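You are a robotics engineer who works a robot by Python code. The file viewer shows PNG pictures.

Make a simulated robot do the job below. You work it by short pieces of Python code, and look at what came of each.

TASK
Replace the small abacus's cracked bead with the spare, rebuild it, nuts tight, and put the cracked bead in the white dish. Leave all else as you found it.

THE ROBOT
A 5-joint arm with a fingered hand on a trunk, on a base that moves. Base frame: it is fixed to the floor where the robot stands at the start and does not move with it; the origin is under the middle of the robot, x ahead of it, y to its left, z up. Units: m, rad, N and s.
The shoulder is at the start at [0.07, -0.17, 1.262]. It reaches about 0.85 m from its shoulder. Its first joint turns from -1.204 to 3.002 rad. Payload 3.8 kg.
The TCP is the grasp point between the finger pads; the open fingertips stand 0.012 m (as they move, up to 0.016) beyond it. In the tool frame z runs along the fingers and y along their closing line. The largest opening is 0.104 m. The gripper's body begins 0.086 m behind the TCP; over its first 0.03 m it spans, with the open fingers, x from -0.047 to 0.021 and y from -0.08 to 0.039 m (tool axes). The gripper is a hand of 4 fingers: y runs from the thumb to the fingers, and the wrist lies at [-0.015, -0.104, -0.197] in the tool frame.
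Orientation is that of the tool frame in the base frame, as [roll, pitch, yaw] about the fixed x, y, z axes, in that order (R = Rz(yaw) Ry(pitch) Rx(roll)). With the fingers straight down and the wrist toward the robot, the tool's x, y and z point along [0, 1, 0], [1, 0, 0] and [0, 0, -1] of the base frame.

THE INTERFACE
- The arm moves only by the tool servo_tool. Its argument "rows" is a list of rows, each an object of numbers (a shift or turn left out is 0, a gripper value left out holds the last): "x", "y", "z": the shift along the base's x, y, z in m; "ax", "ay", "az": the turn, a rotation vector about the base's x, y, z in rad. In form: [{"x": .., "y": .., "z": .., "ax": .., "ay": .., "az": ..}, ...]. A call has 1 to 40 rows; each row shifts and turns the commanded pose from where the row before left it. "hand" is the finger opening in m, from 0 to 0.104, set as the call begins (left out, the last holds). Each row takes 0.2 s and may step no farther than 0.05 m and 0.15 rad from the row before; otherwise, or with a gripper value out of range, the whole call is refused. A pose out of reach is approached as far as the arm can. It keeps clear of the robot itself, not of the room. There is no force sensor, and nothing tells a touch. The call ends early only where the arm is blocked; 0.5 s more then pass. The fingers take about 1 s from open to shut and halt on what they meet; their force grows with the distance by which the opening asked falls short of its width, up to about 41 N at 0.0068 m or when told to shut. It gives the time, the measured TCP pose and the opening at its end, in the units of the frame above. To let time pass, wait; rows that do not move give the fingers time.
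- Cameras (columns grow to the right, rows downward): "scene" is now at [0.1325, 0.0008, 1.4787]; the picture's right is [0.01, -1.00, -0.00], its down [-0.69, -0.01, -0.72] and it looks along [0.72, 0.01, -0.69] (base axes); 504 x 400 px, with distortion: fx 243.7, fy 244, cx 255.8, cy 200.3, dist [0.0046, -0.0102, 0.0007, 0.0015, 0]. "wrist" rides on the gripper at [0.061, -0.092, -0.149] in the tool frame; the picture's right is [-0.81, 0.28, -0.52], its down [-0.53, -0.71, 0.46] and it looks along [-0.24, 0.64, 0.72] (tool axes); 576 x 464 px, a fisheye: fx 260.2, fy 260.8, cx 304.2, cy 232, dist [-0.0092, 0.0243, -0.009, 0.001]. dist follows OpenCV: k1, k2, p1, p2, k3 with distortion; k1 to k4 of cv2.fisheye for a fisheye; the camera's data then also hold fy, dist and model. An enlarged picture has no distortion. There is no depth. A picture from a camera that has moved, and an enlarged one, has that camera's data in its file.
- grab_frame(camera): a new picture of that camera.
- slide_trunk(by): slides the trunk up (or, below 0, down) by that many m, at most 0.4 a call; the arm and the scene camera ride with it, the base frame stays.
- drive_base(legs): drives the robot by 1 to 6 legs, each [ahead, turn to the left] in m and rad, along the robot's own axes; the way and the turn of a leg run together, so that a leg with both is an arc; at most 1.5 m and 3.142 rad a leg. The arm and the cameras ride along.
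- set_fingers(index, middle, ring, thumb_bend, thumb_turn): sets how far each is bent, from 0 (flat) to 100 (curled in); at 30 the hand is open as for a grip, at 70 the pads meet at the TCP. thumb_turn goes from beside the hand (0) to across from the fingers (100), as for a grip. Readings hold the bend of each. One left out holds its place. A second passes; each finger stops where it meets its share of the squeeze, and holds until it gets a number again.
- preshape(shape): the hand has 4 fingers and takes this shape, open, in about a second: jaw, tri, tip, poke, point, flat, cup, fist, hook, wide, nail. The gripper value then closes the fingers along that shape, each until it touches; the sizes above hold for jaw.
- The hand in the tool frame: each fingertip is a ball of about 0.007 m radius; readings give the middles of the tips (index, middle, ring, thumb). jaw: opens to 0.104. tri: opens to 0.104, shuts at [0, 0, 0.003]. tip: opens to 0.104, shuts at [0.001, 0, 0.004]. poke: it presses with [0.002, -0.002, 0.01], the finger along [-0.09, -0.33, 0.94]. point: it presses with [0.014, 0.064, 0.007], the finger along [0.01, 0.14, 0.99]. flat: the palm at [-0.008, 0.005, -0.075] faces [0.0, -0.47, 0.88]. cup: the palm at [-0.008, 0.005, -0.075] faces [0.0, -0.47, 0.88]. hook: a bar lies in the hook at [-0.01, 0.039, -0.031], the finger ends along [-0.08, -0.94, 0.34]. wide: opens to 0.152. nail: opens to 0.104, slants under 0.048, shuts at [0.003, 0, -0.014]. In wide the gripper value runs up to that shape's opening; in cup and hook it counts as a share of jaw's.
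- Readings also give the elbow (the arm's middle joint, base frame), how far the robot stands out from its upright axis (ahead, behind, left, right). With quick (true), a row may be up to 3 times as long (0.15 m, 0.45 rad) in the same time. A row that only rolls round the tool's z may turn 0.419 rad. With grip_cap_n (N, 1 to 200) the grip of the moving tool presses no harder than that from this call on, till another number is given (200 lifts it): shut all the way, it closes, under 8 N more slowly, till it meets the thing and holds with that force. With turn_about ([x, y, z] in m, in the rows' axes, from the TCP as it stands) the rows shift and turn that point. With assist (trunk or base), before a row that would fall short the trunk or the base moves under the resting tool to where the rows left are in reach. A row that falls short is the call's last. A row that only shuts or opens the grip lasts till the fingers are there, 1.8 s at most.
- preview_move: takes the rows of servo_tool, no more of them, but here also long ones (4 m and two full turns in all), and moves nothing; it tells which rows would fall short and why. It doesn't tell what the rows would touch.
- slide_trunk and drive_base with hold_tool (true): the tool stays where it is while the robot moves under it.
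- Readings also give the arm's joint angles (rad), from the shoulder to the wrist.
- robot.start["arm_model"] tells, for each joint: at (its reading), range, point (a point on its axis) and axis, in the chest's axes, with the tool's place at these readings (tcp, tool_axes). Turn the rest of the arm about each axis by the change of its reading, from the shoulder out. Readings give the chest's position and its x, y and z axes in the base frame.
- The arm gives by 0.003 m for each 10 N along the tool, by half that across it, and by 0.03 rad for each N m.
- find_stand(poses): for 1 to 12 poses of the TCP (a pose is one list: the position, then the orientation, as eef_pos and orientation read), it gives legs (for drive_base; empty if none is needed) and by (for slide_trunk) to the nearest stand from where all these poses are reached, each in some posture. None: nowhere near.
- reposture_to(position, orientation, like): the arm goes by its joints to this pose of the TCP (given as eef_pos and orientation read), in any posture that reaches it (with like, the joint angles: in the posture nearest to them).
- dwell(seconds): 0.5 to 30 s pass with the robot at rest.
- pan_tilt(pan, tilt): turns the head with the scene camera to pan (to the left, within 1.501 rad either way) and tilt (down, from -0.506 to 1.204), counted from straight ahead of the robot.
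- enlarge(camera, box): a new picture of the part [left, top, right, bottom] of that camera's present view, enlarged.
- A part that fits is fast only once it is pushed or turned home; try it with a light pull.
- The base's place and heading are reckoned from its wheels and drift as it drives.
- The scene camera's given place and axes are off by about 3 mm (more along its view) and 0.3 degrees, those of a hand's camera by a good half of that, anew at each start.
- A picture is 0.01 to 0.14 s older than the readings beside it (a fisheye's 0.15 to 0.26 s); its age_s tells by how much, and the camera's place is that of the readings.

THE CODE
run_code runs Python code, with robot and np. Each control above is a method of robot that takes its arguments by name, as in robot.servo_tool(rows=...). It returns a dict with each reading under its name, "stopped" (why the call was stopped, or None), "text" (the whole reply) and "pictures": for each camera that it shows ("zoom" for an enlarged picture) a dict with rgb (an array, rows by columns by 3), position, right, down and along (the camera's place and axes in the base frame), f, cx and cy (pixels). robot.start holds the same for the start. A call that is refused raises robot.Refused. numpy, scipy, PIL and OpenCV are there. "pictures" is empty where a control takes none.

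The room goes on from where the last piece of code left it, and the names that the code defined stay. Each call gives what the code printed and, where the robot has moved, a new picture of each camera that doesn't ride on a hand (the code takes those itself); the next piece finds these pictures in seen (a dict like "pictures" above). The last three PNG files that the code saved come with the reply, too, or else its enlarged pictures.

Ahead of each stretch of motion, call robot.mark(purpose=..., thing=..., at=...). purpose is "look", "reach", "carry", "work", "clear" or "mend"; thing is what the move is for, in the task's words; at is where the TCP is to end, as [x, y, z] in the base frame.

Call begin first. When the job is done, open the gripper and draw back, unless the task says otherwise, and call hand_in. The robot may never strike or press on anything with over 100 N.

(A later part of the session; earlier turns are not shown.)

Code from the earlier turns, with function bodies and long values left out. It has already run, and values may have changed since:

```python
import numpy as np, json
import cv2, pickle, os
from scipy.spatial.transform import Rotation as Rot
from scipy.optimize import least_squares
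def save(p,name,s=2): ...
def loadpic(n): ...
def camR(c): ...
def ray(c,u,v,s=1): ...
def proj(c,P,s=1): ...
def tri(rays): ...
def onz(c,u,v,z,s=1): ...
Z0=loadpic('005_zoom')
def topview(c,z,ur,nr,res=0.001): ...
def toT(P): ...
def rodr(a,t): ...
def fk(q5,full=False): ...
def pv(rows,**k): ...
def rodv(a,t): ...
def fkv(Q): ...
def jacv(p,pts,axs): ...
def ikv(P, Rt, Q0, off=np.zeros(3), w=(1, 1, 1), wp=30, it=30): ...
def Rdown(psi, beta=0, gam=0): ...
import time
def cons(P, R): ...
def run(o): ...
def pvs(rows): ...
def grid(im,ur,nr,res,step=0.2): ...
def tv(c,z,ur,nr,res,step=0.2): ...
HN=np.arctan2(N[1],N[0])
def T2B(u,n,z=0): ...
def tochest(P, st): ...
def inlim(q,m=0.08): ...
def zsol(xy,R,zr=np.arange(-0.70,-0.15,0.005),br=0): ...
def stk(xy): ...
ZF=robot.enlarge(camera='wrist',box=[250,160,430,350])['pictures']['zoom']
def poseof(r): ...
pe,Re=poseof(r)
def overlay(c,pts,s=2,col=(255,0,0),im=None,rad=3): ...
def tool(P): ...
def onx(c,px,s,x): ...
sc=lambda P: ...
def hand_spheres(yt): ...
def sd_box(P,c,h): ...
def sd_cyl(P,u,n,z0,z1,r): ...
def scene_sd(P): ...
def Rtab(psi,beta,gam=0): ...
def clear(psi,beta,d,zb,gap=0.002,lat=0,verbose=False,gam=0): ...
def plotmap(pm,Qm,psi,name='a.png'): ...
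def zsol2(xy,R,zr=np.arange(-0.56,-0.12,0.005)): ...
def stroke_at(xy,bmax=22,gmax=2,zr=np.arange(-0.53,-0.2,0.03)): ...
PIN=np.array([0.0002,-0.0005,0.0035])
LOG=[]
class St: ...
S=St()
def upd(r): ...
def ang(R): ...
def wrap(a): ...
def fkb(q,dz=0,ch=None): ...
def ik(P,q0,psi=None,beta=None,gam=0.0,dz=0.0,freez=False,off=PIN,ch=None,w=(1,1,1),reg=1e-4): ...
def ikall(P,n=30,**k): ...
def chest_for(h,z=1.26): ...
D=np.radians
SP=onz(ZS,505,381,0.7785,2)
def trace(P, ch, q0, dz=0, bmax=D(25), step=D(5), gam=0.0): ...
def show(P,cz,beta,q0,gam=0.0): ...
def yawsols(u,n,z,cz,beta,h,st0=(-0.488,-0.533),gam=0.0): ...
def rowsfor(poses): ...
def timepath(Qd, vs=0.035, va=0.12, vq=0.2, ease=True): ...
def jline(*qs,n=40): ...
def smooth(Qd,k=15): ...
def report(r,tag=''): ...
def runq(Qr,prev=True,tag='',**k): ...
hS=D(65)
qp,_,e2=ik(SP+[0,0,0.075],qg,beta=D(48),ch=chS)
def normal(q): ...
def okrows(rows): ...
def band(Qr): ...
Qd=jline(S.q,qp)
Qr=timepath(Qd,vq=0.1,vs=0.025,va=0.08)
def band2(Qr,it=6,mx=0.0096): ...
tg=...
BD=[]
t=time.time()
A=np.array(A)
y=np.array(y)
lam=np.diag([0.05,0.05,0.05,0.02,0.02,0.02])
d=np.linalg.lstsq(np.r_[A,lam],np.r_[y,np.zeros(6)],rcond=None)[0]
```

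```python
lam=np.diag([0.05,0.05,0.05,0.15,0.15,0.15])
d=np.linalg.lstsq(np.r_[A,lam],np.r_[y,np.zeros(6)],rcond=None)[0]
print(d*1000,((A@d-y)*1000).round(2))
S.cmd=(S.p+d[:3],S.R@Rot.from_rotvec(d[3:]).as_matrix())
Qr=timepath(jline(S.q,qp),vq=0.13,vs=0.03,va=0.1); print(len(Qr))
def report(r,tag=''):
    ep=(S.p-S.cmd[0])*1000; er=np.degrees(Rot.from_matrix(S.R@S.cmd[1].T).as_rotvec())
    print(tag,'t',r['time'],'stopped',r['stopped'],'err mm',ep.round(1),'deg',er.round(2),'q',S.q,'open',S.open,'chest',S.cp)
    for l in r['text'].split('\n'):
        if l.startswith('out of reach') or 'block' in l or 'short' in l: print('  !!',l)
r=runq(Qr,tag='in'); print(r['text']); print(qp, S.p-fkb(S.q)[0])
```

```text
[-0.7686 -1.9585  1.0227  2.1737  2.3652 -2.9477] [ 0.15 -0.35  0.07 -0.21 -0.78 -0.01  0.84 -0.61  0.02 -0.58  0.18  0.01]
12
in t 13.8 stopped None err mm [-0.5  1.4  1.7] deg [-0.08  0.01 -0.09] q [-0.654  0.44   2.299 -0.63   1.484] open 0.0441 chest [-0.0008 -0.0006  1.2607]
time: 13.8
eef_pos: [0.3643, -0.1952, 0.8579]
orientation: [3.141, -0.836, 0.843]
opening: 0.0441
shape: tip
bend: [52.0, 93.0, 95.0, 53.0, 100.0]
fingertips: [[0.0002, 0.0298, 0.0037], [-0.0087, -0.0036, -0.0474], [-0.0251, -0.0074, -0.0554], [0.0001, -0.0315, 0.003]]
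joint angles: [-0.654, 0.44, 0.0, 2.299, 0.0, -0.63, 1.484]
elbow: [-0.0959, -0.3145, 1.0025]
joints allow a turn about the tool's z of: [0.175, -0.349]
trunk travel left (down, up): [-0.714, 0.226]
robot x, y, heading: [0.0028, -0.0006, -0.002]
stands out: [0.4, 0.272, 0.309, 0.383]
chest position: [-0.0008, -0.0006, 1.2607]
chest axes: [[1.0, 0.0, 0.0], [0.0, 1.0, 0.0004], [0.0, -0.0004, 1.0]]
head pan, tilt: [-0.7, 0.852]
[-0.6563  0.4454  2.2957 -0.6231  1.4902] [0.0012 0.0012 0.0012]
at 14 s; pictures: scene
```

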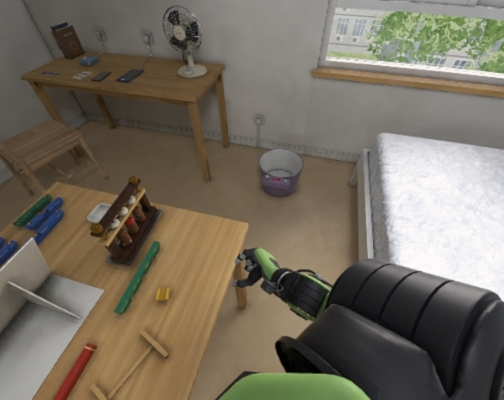

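```python
def after_drive(r,oldcp,oldyaw):
    # carry the commanded pose along with the chest
    upd(r); yaw=np.arctan2(S.cR[1,0],S.cR[0,0]); Rz=rodr(np.array([0,0,1.]),yaw-oldyaw)
    S.cmd=(S.cp+Rz@(S.cmd[0]-oldcp),Rz@S.cmd[1])
r=robot.drive_base(legs=[[0,float(HN+hS)]]); after_drive(r,np.array([0,0,1.2605]),0.0); print(r['text']); report(r)
robot.pan_tilt(pan=-0.45,tilt=1.0)
def zoom(cam,P,half,name=None,s=2,pic=None):
    if pic is None: pic=robot.grab_frame(camera=cam)['pictures'][cam]
    c=proj(pic,P)[0]; H,Wd=pic['rgb'].shape[:2]; hv=half*(0.79 if cam=='scene' else 1)
    x0=int(np.clip(round(c[0]-half),0,Wd-2*half)); y0=int(np.clip(round(c[1]-hv),0,H-2*hv))
    z=robot.enlarge(camera=cam,box=[x0,y0,x0+int(2*half),y0+int(2*hv)])['pictures']['zoom']
    if name: save(z,name,s)
    return z
Za=zoom('scene',SP+[0,0,0.03],55,'a.png',2.5)
Zb=zoom('wrist',SP+[0,0,0.03],90,'b.png',2)
```

```text
time: 18.4
eef_pos: [0.1105, 0.3979, 0.8562]
orientation: [3.141, -0.834, 2.638]
opening: 0.0441
shape: tip
bend: [52.0, 93.0, 95.0, 53.0, 100.0]
fingertips: [[0.0002, 0.0298, 0.0037], [-0.0087, -0.0036, -0.0474], [-0.0251, -0.0074, -0.0554], [0.0001, -0.0315, 0.003]]
joint angles: [-0.656, 0.44, 0.0, 2.299, 0.0, -0.628, 1.484]
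elbow: [0.3255, -0.0229, 0.9987]
trunk travel left (down, up): [-0.714, 0.226]
robot x, y, heading: [0.0015, 0.0001, 1.798]
stands out: [0.399, 0.272, 0.309, 0.383]
chest position: [-0.001, -0.0002, 1.2615]
chest axes: [[-0.2214, 0.9752, -0.0002], [-0.9752, -0.2214, 0.0001], [0.0, 0.0002, 1.0]]
head pan, tilt: [-0.7, 0.852]
 t 18.4 stopped None err mm [ 0.6 -1.2 -1. ] deg [-0.05 -0.18 -0.04] q [-0.656  0.44   2.299 -0.628  1.484] open 0.0441 chest [-0.001  -0.0002  1.2615]
at 20 s; pictures: scene, a.png, b.png
```

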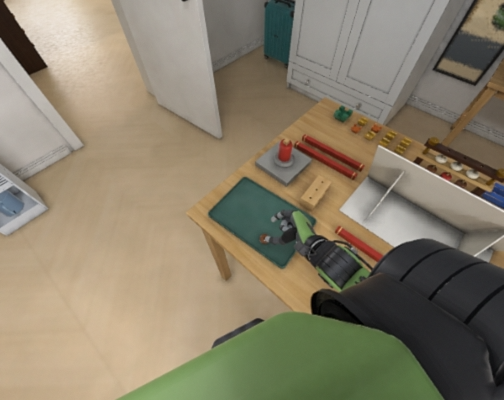

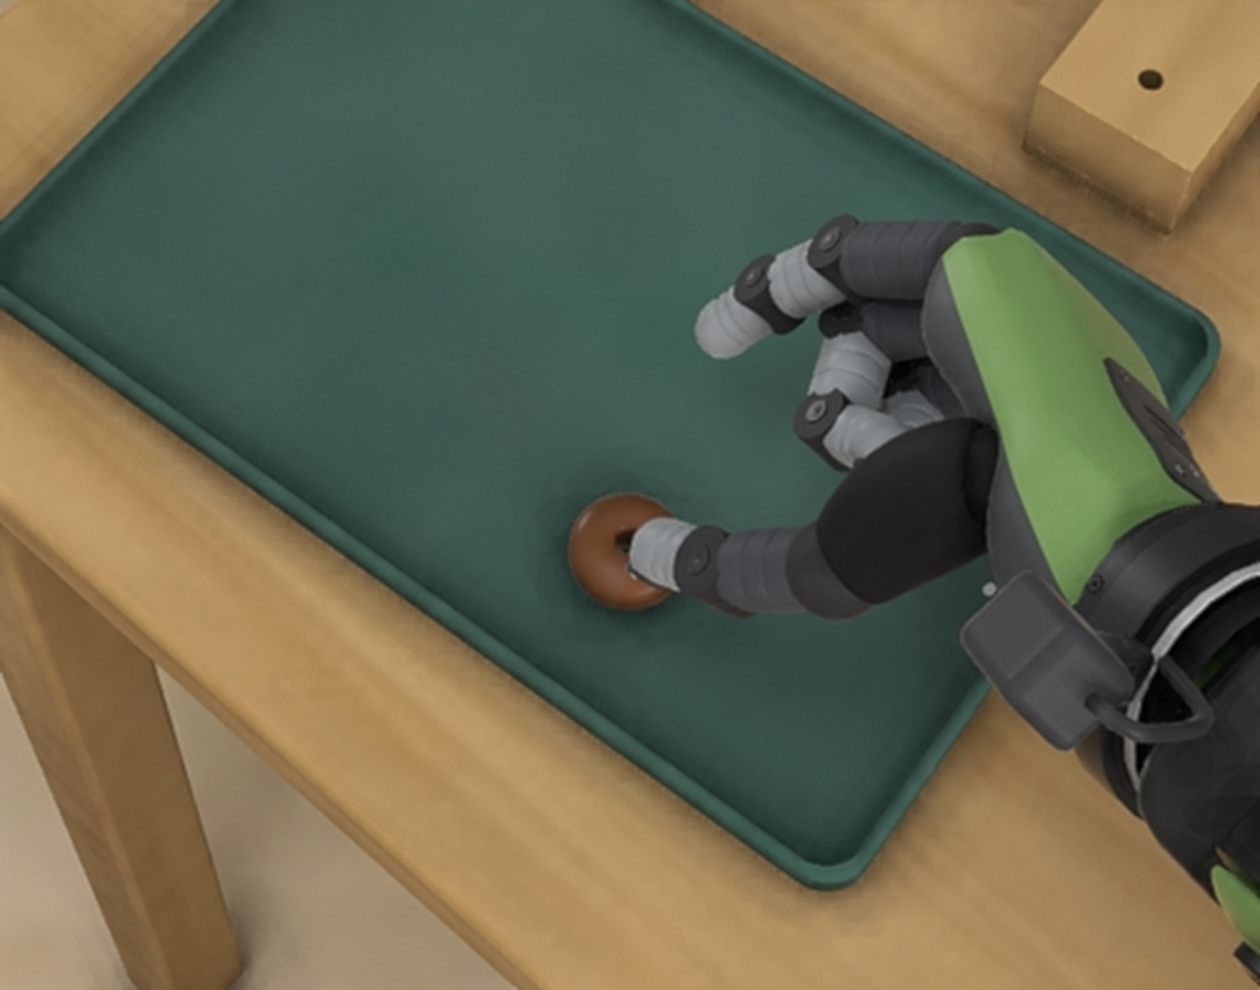

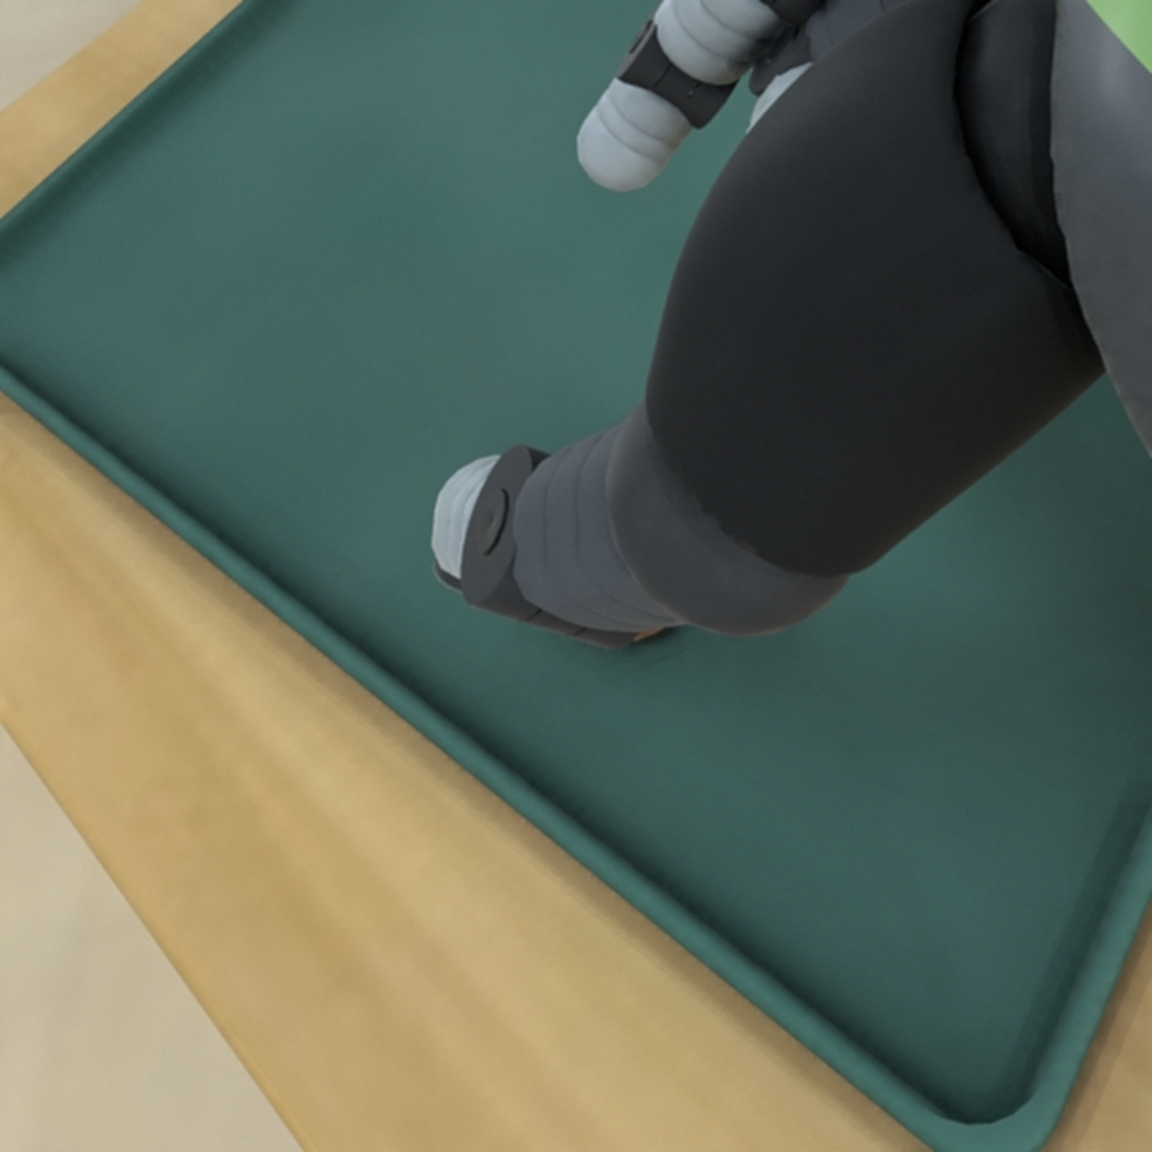

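```python
def camtool(c,p,R): return R.T@(c['position']-p), camR(c)@R
print(camtool(ZF,pe,Re)); print(camtool(Zb,S.p,S.R))
tipsW=S.p+S.tips@S.R.T
print(proj(Za,tipsW[[0,3]],2.5), proj(Zb,tipsW[[0,3]],2), Za['f'],Zb['f'])
def shifted(c,P,px,s):
    c=dict(c); d=(np.array(px,float)-proj(c,P,s)).mean(0)/s; c['cx']=c['cx']+d[0]; c['cy']=c['cy']+d[1]; return c
Za2=shifted(Za,tipsW[[0]],[(722,331)],2.5); Zb2=shifted(Zb,tipsW[[0]],[(622,146)],2)
for z in (0.772,0.778,0.784): print(onz(Za2,628,551,z,2.5),onz(Za,628,551,z,2.5))
print('tray rim corner',tri([ray(Za2,833,880,2.5),ray(Zb2,1000,1145,2)]))
for k,px,x in [('iPIP',(830,241),0.0123),('iDIP',(752,275),0.0085),('tIP',(698,558),0.0102),('mDIP',(817,410),0.0),('mPIP',(838,320),0.0),('tMCP',(822,570),0.0),('tmeta',(900,510),0.0),('ringDIP',(905,410),-0.027)]:
    o,d=ray(Za2,*px,2.5); o=S.R.T@(o-S.p); d=S.R.T@d; print(k,o+d*(x-o[0])/d[0])
```

```text
(array([ 0.0608, -0.0935, -0.1505]), array([[-0.8114,  0.2774, -0.5145],
       [-0.5325, -0.7137,  0.4551],
       [-0.241 ,  0.6432,  0.7267]]))
(array([ 0.0611, -0.0931, -0.1501]), array([[-0.8122,  0.2726, -0.5157],
       [-0.5303, -0.7135,  0.458 ],
       [-0.2431,  0.6454,  0.7241]]))
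[[707.4649 317.6492]
 [647.5225 539.3477]] [[622.6216 151.9711]
 [495.7008 530.6722]] 1116.9 675.0
[0.0965 0.4085 0.772 ] [0.0994 0.4039 0.772 ]
[0.0957 0.406  0.778 ] [0.0986 0.4014 0.778 ]
[0.0949 0.4034 0.784 ] [0.0977 0.3989 0.784 ]
tray rim corner (array([0.1265, 0.3133, 0.7629]), [0.00014993855524197275, 0.00014993855524192586])
iPIP [ 0.0123  0.0408 -0.0363]
iDIP [ 0.0085  0.0385 -0.0099]
tIP [ 0.0102 -0.0404 -0.0194]
mDIP [ 0.      0.0021 -0.034 ]
mPIP [ 0.      0.0268 -0.0334]
tMCP [-0.     -0.0407 -0.0476]
tmeta [-0.     -0.0278 -0.0658]
ringDIP [-0.027   0.0174 -0.0361]
at 20 s; pictures: none, as the robot has not moved
```

```python
CAMP=np.array([0.0609,-0.0934,-0.1504]); CAMR=camtool(ZF,pe,Re)[1]
def wtool(c):
    c=dict(c); c['position']=CAMP.copy(); c['right'],c['down'],c['along']=CAMR; return c
def cart(P1,q0=None,n=12,P0=None,beta=None,gam=0.0,psi=None):
    # straight line of the pinch point, lean blended, yaw free (or beta free if psi is given)
    q=S.qc.copy() if q0 is None else np.array(q0); p,R=fkb(q); P0=p+R@PIN; a0=ang(R); out=[q]
    for t in np.linspace(0,1,n+1)[1:]:
        k={}
        if beta is not None: k['beta']=a0[1]+(beta-a0[1])*t
        if psi is not None: k['psi']=a0[0]+wrap(psi-a0[0])*t
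        q,_,e=ik(P0+(P1-P0)*t,q,gam=None if gam is None else a0[2]+(gam-a0[2])*t,**k)
        if e>5e-3: print('ik error',e,t)
        out.append(q)
    return np.array(out)
def fwd(R): f=R[:,2].copy(); f[2]=0; return f/np.linalg.norm(f)
# nominal chest (the readings bear ~1 mm of noise)
S.nom=(np.array([0,0,1.2607]),rodr(np.array([0,0,1.]),np.arctan2(S.cR[1,0],S.cR[0,0])))
def fkb(q,dz=0,ch=None):
    cp,cR=ch if ch is not None else S.nom
    p,R=fk(q); return cp+cR@p+np.array([0,0,dz]),cR@R
S.cmd=fkb(S.qc); print('reading - model cmd',(S.p-S.cmd[0])*1000)
print(band2([S.qc]))
```

```text
reading - model cmd [-0.79   -0.1476  0.0067]
(array([ 0.0083, -0.0095]), array([-0.842 , -0.5089,  0.179 , -0.1859, -0.2883, -0.3426]))
at 20 s; pictures: scene
```

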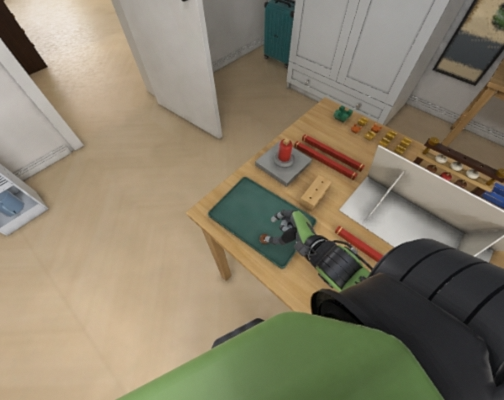

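```python
B0=np.array([0.0957,0.406,0.7785])-(S.p-S.cmd[0])
tgt=B0-0.016*fwd(S.R)+[0,0,0.022]
Qr=timepath(cart(tgt,beta=D(48)),vs=0.02,va=0.08,vq=0.12)
r=runq(Qr,tag='down',hand=0.04)
def look(Pw,hs=40,hw=70,ss=2.5,sw=2):
    a=zoom('scene',Pw,hs,'a.png',ss); b=zoom('wrist',Pw,hw,'b.png',sw); return a,b
Za,Zb=look(B0+[0,0,0.01])
print(S.tips)
print(proj(Za,S.p+S.tips[[0,3]]@S.R.T,2.5),proj(wtool(Zb),S.tips[[0,3]],2))
```

```text
down t 20.7 stopped None err mm [-1.7  0.  -0.3] deg [ 0.26 -0.13  0.01] q [-0.632  0.326  2.108 -0.461  1.381] open 0.0399 chest [-0.0008 -0.0004  1.2615]
[[-0.0004  0.0268  0.0036]
 [-0.0087 -0.0036 -0.0474]
 [-0.0251 -0.0074 -0.0554]
 [ 0.0006 -0.0283  0.0034]]
[[743.1037 362.066 ]
 [661.7596 619.6224]] [[777.8234 256.8358]
 [604.8687 727.4049]]
at 21 s; pictures: scene, a.png, b.png
```

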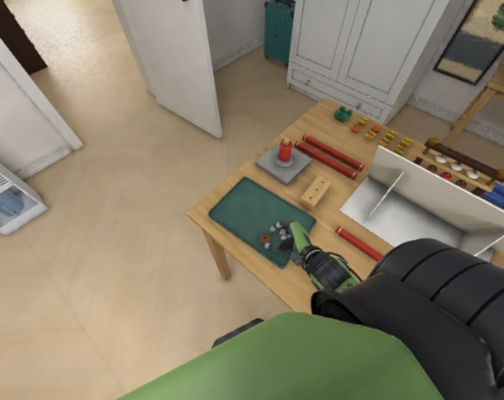

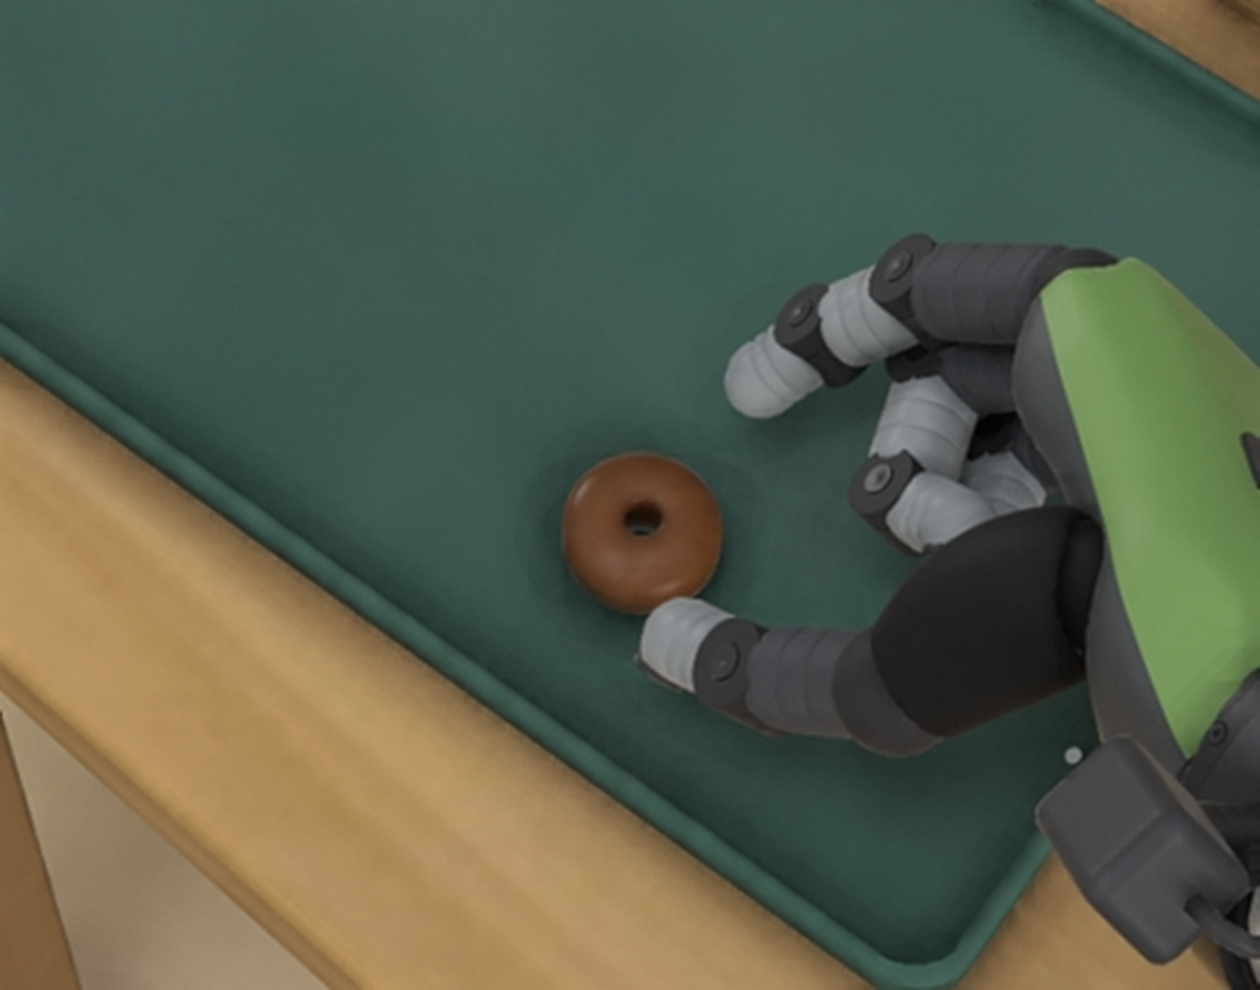

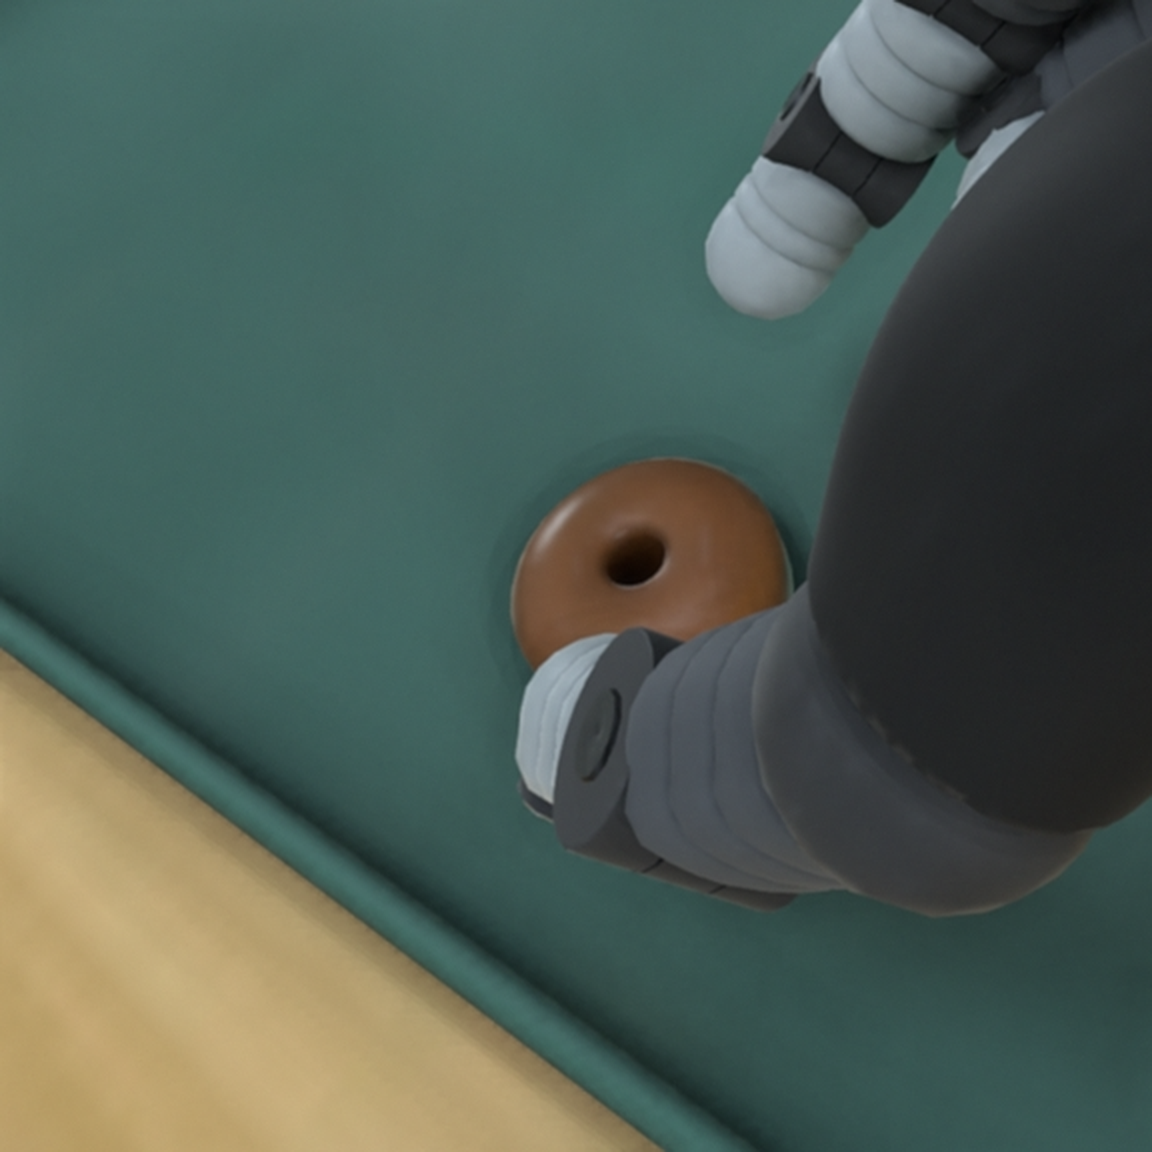

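```python
TH=np.linspace(0,2*np.pi,360,endpoint=False)
def basis(up):
    a=np.cross(up,[0.3,0.8,0.52]); a/=np.linalg.norm(a); return a,np.cross(up,a)
def ring(c,up,R,th=TH):
    a,b=basis(up); return c+R*(np.cos(th)[:,None]*a+np.sin(th)[:,None]*b)
def sil_res(rays,c,up,R=0.0085,r=0.0065):
    P=ring(c,up,R); return np.array([np.linalg.norm(np.cross(P-o,d),axis=1).min()-r for o,d in rays])
def refine_edges(c,pts,ctr,s,w=6):
    # move hand-picked outline points to the strongest colour edge along the radial direction
    im=cv2.GaussianBlur(c['rgb'].astype(np.float32),(0,0),0.7); out=[]
    for p in np.array(pts,float):
        d=p-np.array(ctr); d/=np.linalg.norm(d); ts=np.arange(-w,w+0.01,0.25)
        xy=((p+ts[:,None]*d+0.5)/s-0.5).astype(np.float32)
        v=cv2.remap(im,xy[None,:,0],xy[None,:,1],cv2.INTER_LINEAR)[0]
        g=np.linalg.norm(v[8:]-v[:-8],axis=1); out.append(p+ts[4+np.argmax(g)]*d)
    return np.array(out)
def stool(c,tippx,s):
    # scene picture in the tool frame, shifted so that the index tip lies where it is seen
    c=dict(c); Rm=S.cmd[1]; c['position']=Rm.T@(c['position']-S.p); c['right'],c['down'],c['along']=camR(c)@Rm
    return shifted(c,S.tips[[0]],[tippx],s)
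upt=S.cmd[1].T@[0,0,1.]
wp=refine_edges(Zb,[(511,600),(530,535),(570,492),(620,466),(670,458),(720,468),(765,505),(788,555),(793,585),(530,665)],(652,585),2)
sp=refine_edges(Za,[(563,530),(586,475),(643,452),(700,475),(722,530),(708,577),(635,613),(585,588)],(643,532),2.5)
rw=[ray(wtool(Zb),*p,2) for p in wp]; Zs=stool(Za,(760,382),2.5); rs=[ray(Zs,*p,2.5) for p in sp]
c0=S.cmd[1].T@(B0-S.cmd[0])
def hf(c):
    # (forward, along the pinch line, up) from the pinch point
    v=S.cmd[1]@(c-PIN); return np.array([v@fwd(S.cmd[1]),v@S.cmd[1][:,1],v[2]])*1000
for nm,rr in (('wrist',rw),('both',rw+rs)):
    s_=least_squares(lambda x:sil_res(rr,x,upt)*1000,c0,x_scale=0.001); print(nm,hf(s_.x),s_.fun.round(2))
s_=least_squares(lambda x:sil_res(rw+rs,x[:3],upt,x[3],x[4])*1000,np.r_[c0,0.0085,0.0065],x_scale=0.001); print(hf(s_.x[:3]),s_.x[3:],s_.fun.round(2))
```

```text
wrist [ 10.0445  -3.6765 -18.7893] [ 0.32  0.2  -0.19  0.12 -0.08 -0.08 -0.12 -0.09  0.3  -0.38]
both [ 14.9834   2.2545 -27.4875] [ 1.01  0.29 -0.45 -0.27 -0.48 -0.27  0.14  0.69  1.37  0.95  0.6   1.7   1.12  0.72  0.38  0.62  1.09 -0.4 ]
[ 15.3666   2.6373 -28.4156] [0.0125 0.0034] [ 0.51  0.26 -0.25 -0.06 -0.48 -0.65 -0.6  -0.05  0.72  0.14 -0.53  0.82  0.6   0.26 -0.16  0.12  0.59 -1.22]
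at 21 s; pictures: none, as the robot has not moved
```

```python
def sil2(rays,c,up,R,a,b):
    M=np.eye(3)+(a/b-1)*np.outer(up,up); P=ring(np.zeros(3),up,R); out=[]
    for o,d in rays:
        o2=M@(o-c); d2=M@d; d2=d2/np.linalg.norm(d2)
        out.append(np.linalg.norm(np.cross(P-o2,d2),axis=1).min()-a)
    return np.array(out)
print(wp.round(1),sp.round(1))
s1=least_squares(lambda x:sil2(rs,np.r_[x[:3]],upt,x[3],0.009,0.0065)*1000+0*x[0],np.r_[c0,0.0065],x_scale=0.001,max_nfev=3); 
for zz in (-0.020,-0.026):
    cc=lambda x:PIN+S.cmd[1].T@np.array([x[0],x[1],zz])
    s1=least_squares(lambda x:sil2(rs,cc(x),upt,x[2],0.009,0.0065)*1000,[0,0,0.0065],x_scale=0.001); print('scene',hf(cc(s1.x)),'radius',s1.x[2]+0.009,s1.fun.round(2))
for a in (0.0065,0.009,0.012):
  for Rt in (0.015,0.0155):
    s2=least_squares(lambda x:sil2(rw,x,upt,Rt-a,a,0.0065)*1000,c0,x_scale=0.001); print('wrist',a,Rt,hf(s2.x),s2.fun.round(2))
```

```text
[[509.5 600.2]
 [531.4 535.6]
 [572.3 494.6]
 [619.9 465.5]
 [669.8 459.5]
 [719.  469.7]
 [764.6 505.3]
 [787.5 555.1]
 [793.5 585. ]
 [529.8 665.1]] [[562.3 530. ]
 [584.1 473.1]
 [643.  454.5]
 [697.3 477.7]
 [721.8 530. ]
 [709.8 578.3]
 [634.9 614.5]
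 [588.6 584.5]]
scene [  3.7467  -1.5039 -20.    ] radius 0.02222761504489329 [ 3.44  4.16 -0.17 -6.91 -2.88 -2.17 -4.99 -0.83]
scene [ 15.0441   2.0392 -26.    ] radius 0.01579116098920781 [-0.32  0.64  0.11 -0.23 -0.38  0.16  0.92 -0.87]
wrist 0.0065 0.015 [ 10.0445  -3.6765 -18.7893] [ 0.32  0.2  -0.19  0.12 -0.08 -0.08 -0.12 -0.09  0.3  -0.38]
wrist 0.0065 0.0155 [ 12.8048  -0.7342 -24.2352] [ 0.32  0.21 -0.19  0.14 -0.09 -0.09 -0.14 -0.1   0.32 -0.39]
wrist 0.009 0.015 [  9.753   -3.9638 -17.8391] [ 0.27  0.23 -0.15  0.19 -0.09 -0.15 -0.23 -0.09  0.41 -0.43]
wrist 0.009 0.0155 [ 12.5093  -1.0249 -23.2773] [ 0.27  0.24 -0.15  0.2  -0.09 -0.17 -0.25 -0.09  0.44 -0.44]
wrist 0.012 0.015 [  9.5206  -4.1935 -17.113 ] [ 0.22  0.26 -0.11  0.24 -0.1  -0.22 -0.31 -0.08  0.5  -0.46]
wrist 0.012 0.0155 [ 12.273   -1.2589 -22.5439] [ 0.22  0.27 -0.11  0.26 -0.1  -0.23 -0.33 -0.08  0.53 -0.48]
at 21 s; pictures: none, as the robot has not moved
```

```python
def pinch(): return S.cmd[0]+S.cmd[1]@PIN
def rel(f,l,u): return pinch()+(f*fwd(S.cmd[1])+l*S.cmd[1][:,1]+np.array([0,0,u]))/1000
Qr=timepath(cart(rel(4.2,1.0,-24),beta=D(48)),vs=0.012,va=0.08,vq=0.12)
r=runq(Qr,tag='down')
Za,Zb=look(pinch(),hs=30,hw=60)
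print(S.tips)
print(proj(Za,S.p+S.tips[[0,3]]@S.R.T,2.5),proj(wtool(Zb),S.tips[[0,3]],2))
```

```text
down t 22.0 stopped None err mm [-1.7 -0.1  1.6] deg [0.15 0.06 0.12] q [-0.606  0.276  2.023 -0.407  1.34 ] open 0.0399 chest [-0.0008 -0.0005  1.2615]
[[-0.0004  0.0268  0.0036]
 [-0.0087 -0.0036 -0.0474]
 [-0.0251 -0.0074 -0.0554]
 [ 0.0006 -0.0283  0.0034]]
[[665.4426 329.8265]
 [553.5144 664.8314]] [[661.7255 274.1612]
 [452.4495 843.5523]]
at 22 s; pictures: scene, a.png, b.png
```

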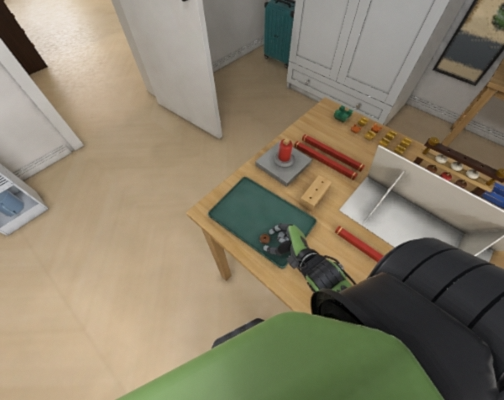

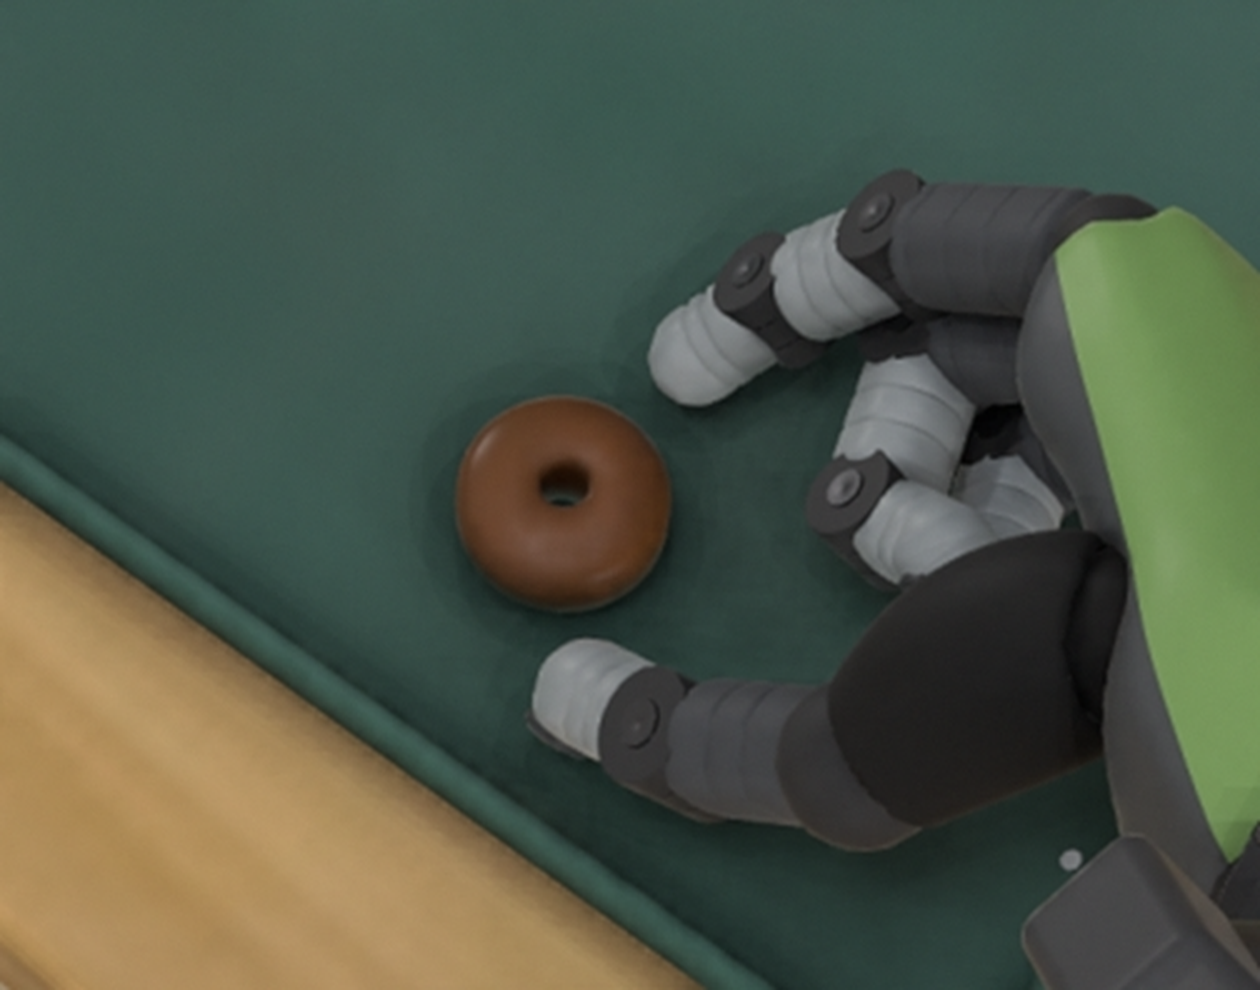

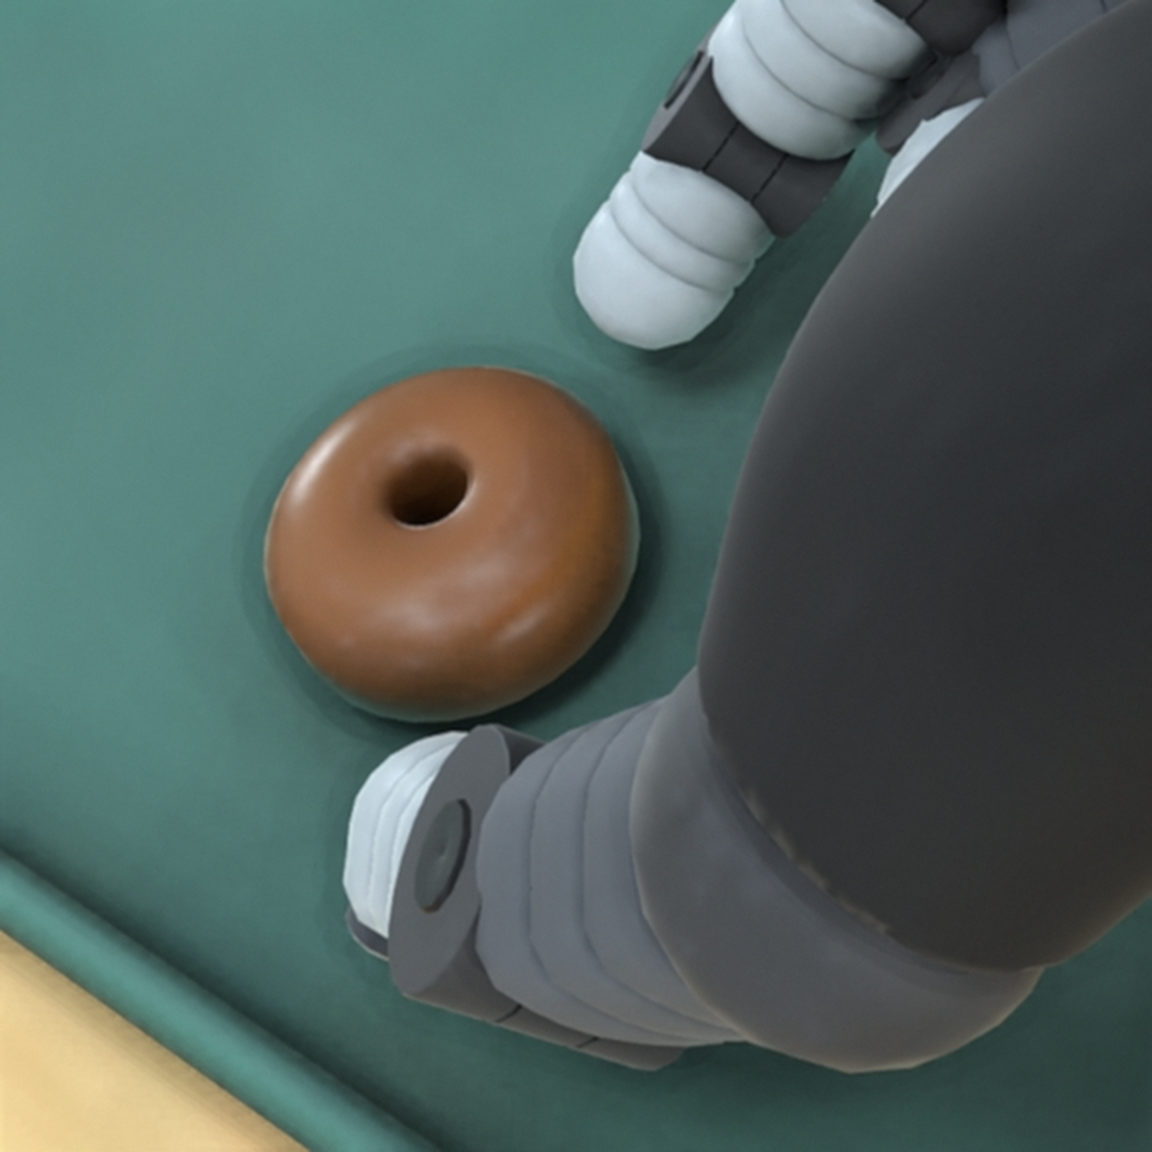

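```python
def fitbead(Zb,wpts,Za=None,spts=None,tip=None,x0=None,ss=2.5,free=False):
    upt=S.cmd[1].T@[0,0,1.]
    wp=refine_edges(Zb,wpts,np.mean(wpts,0),2,w=4); rr=[ray(wtool(Zb),*p,2) for p in wp]; rs=[]
    if Za is not None:
        sp=refine_edges(Za,spts,np.mean(spts,0),ss,w=4); Zs=stool(Za,tip,ss); rs=[ray(Zs,*p,ss) for p in sp]
    x0=PIN if x0 is None else x0
    s_=least_squares(lambda x:sil2(rr,x,upt,0.0157-0.0075,0.0075,0.0065)*1000,x0,x_scale=0.001); print('wrist',hf(s_.x),s_.fun.round(2)); out=s_.x
    if rs:
        s_=least_squares(lambda x:sil2(rr+rs,x[:3],upt,x[3]-0.0075,0.0075,x[4])*1000,np.r_[out,0.0157,0.0065],x_scale=0.001); print('both',hf(s_.x[:3]),s_.x[3:],s_.fun.round(2)); out=s_.x[:3]
    return out
cb=fitbead(Zb,[(265,560),(285,480),(340,420),(410,378),(485,366),(555,385),(610,440),(638,520),(620,605),(560,672),(490,710),(420,721),(350,697),(290,635)],
   Za,[(456,500),(485,428),(560,395),(637,424),(671,495),(645,574),(565,611),(490,580)],(694,360))
```

```text
wrist [ 9.3226 -2.3759  0.9051] [ 0.1   0.28  0.26  0.23  0.04 -0.16 -0.56 -0.13  0.29  0.29  0.29  0.23 -0.49 -0.63]
both [11.9815  0.8607 -4.1641] [0.0158 0.0084] [ 0.45  0.15 -0.17 -0.29 -0.35 -0.26 -0.43 -0.08  0.08 -0.03  0.07  0.26 -0.1  -0.03 -0.48  0.33  0.67  0.23  0.12  0.27  0.01 -0.45]
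at 22 s; pictures: none, as the robot has not moved
```

```python
def fitball(c,pts,s,P0):
    pts=refine_edges(c,pts,proj(c,P0,s)[0],s,w=3); rr=[ray(c,*p,s) for p in pts]; o=rr[0][0]; L=np.linalg.norm(P0-o); a,b=basis((P0-o)/L)
    f=lambda x:np.array([np.linalg.norm(np.cross(P0+x[0]*a+x[1]*b-o,d))-x[2] for o,d in rr])*1000
    s_=least_squares(f,[0,0,0.007],x_scale=0.001); P=P0+s_.x[0]*a+s_.x[1]*b
    return P,s_.x[2],proj(c,P,s)[0],s_.fun.round(2)
print(fitball(wtool(Zb),[(588,222),(574,260),(577,295),(597,328),(625,345),(660,348),(693,338),(718,313)],2,S.tips[0]))
Zs=stool(Za,(694,360),2.5)
print(fitball(Zs,[(665,318),(652,340),(648,362),(656,386),(675,402),(700,406),(722,398)],2.5,S.tips[0]))
# stack pitch in the first enlarged scene picture: lowest edges of the four beads on the middle rod
for px in [(750,652),(745,695),(742,737),(741,777)]:
    o,d=ray(Z0,*px,3); Pm=T2B(-0.0012,0,0); t_=((Pm-o)[:2]@d[:2])/(d[:2]@d[:2]); print((o+t_*d)[2])
```

```text
(array([0.0005, 0.0269, 0.0038]), np.float64(0.007027666938744118), array([652.5953, 268.8712]), array([-0.08,  0.04,  0.07,  0.02, -0.05, -0.06, -0.  ,  0.06]))
(array([-0.0003,  0.0274,  0.0033]), np.float64(0.00706815406845135), array([696.0799, 355.988 ]), array([ 0.14, -0.22,  0.03,  0.05,  0.06, -0.  , -0.05]))
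0.8264499363873324
0.8107186390894933
0.7950159667108938
0.7797450031305676
at 22 s; pictures: none, as the robot has not moved
```

```python
def stool(c,tippx,s,P=None):
    c=dict(c); Rm=S.cmd[1]; c['position']=Rm.T@(c['position']-S.p); c['right'],c['down'],c['along']=camR(c)@Rm
    return shifted(c,np.array([S.tips[0] if P is None else P]),[tippx],s)
upt=S.cmd[1].T@[0,0,1.]
wp=refine_edges(Zb,[(265,560),(285,480),(340,420),(410,378),(485,366),(555,385),(610,440),(638,520),(620,605),(560,672),(490,710),(420,721),(350,697),(290,635)],(452,545),2,w=4)
sp=refine_edges(Za,[(456,500),(485,428),(560,395),(637,424),(671,495),(645,574),(565,611),(490,580)],(563,503),2.5,w=4)
rr=[ray(wtool(Zb),*p,2) for p in wp]; Zs=stool(Za,(696,356),2.5,np.array([0.0005,0.0269,0.0038])); rs=[ray(Zs,*p,2.5) for p in sp]
for a in (0.006,0.0078):
    s_=least_squares(lambda x:sil2(rr+rs,x[:3],upt,x[3]-a,a,0.0078)*1000,np.r_[cb,0.0157],x_scale=0.001); print('both',hf(s_.x[:3]),s_.x[3:],s_.fun.round(2))
    s_=least_squares(lambda x:sil2(rr,x[:3],upt,0.0157-a,a,0.0078)*1000,cb,x_scale=0.001); print('wrist',hf(s_.x[:3]),s_.fun.round(2))
```

```text
both [12.8411  1.5632 -5.5836] [0.0159] [ 0.41  0.13 -0.09 -0.15 -0.16 -0.06 -0.14  0.14  0.15 -0.05  0.01  0.18 -0.17 -0.06 -0.17  0.32  0.27 -0.18 -0.19  0.23  0.29 -0.71]
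wrist [12.0222  0.5733 -4.1184] [ 0.37  0.11 -0.09 -0.12 -0.11  0.   -0.07  0.17  0.13 -0.1  -0.06  0.09 -0.25 -0.13]
both [12.7965  1.4847 -5.3779] [0.016] [ 0.35  0.25  0.1   0.05 -0.04 -0.08 -0.29  0.08  0.29  0.19  0.23  0.3  -0.24 -0.26 -0.32  0.28  0.32 -0.25 -0.38  0.12  0.31 -0.78]
wrist [10.835  -0.7304 -1.9166] [ 0.27  0.19  0.05  0.03 -0.03 -0.06 -0.28  0.04  0.21  0.07  0.09  0.16 -0.36 -0.35]
at 22 s; pictures: none, as the robot has not moved
```

```python
Qr=timepath(cart(rel(1.5,0.5,-2.6),beta=D(48),n=2),vs=0.012)
r=runq(Qr,tag='down')
def grip(hand,cap=None,tag='grip'):
    k={'hand':hand}
    if cap: k['grip_cap_n']=cap
    r=upd(robot.servo_tool(rows=[{}],**k)); report(r,tag); print(S.tips[[0,3]].tolist(),r['bend']); return r
r=grip(0.0,6)
Za,Zb=look(pinch(),hs=30,hw=60)
print(r['text'])
```

```text
down t 22.7 stopped None err mm [-1.9  0.9  2. ] deg [ 0.1  -0.11  0.16] q [-0.599  0.267  2.012 -0.403  1.332] open 0.0399 chest [-0.0009 -0.0003  1.2615]
grip t 24.0 stopped None err mm [-1.9  0.6  2. ] deg [ 0.1  -0.11  0.16] q [-0.599  0.267  2.014 -0.405  1.332] open 0.0082 chest [-0.0009 -0.0004  1.2615]
[[0.0001, 0.0105, 0.0035], [-0.0007, -0.0139, 0.0032]] [67.0, 93.0, 95.0, 65.0, 100.0]
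time: 24.0
eef_pos: [0.107, 0.4022, 0.7781]
orientation: [3.138, -0.837, 2.603]
opening: 0.0082
shape: tip
bend: [67.0, 93.0, 95.0, 65.0, 100.0]
fingertips: [[0.0001, 0.0105, 0.0035], [-0.0087, -0.0036, -0.0474], [-0.0251, -0.0074, -0.0554], [-0.0007, -0.0139, 0.0032]]
joint angles: [-0.599, 0.267, 0.0, 2.014, 0.0, -0.405, 1.332]
elbow: [0.27, -0.0273, 0.9699]
joints allow a turn about the tool's z of: [0.0, 0.0]
trunk travel left (down, up): [-0.714, 0.226]
robot x, y, heading: [0.0015, 0.0001, 1.796]
stands out: [0.388, 0.272, 0.309, 0.319]
chest position: [-0.0009, -0.0004, 1.2615]
chest axes: [[-0.2201, 0.9755, 0.0], [-0.9755, -0.2201, 0.0002], [0.0002, 0.0, 1.0]]
head pan, tilt: [-0.45, 1.002]
at 24 s; pictures: scene, a.png, b.png
```

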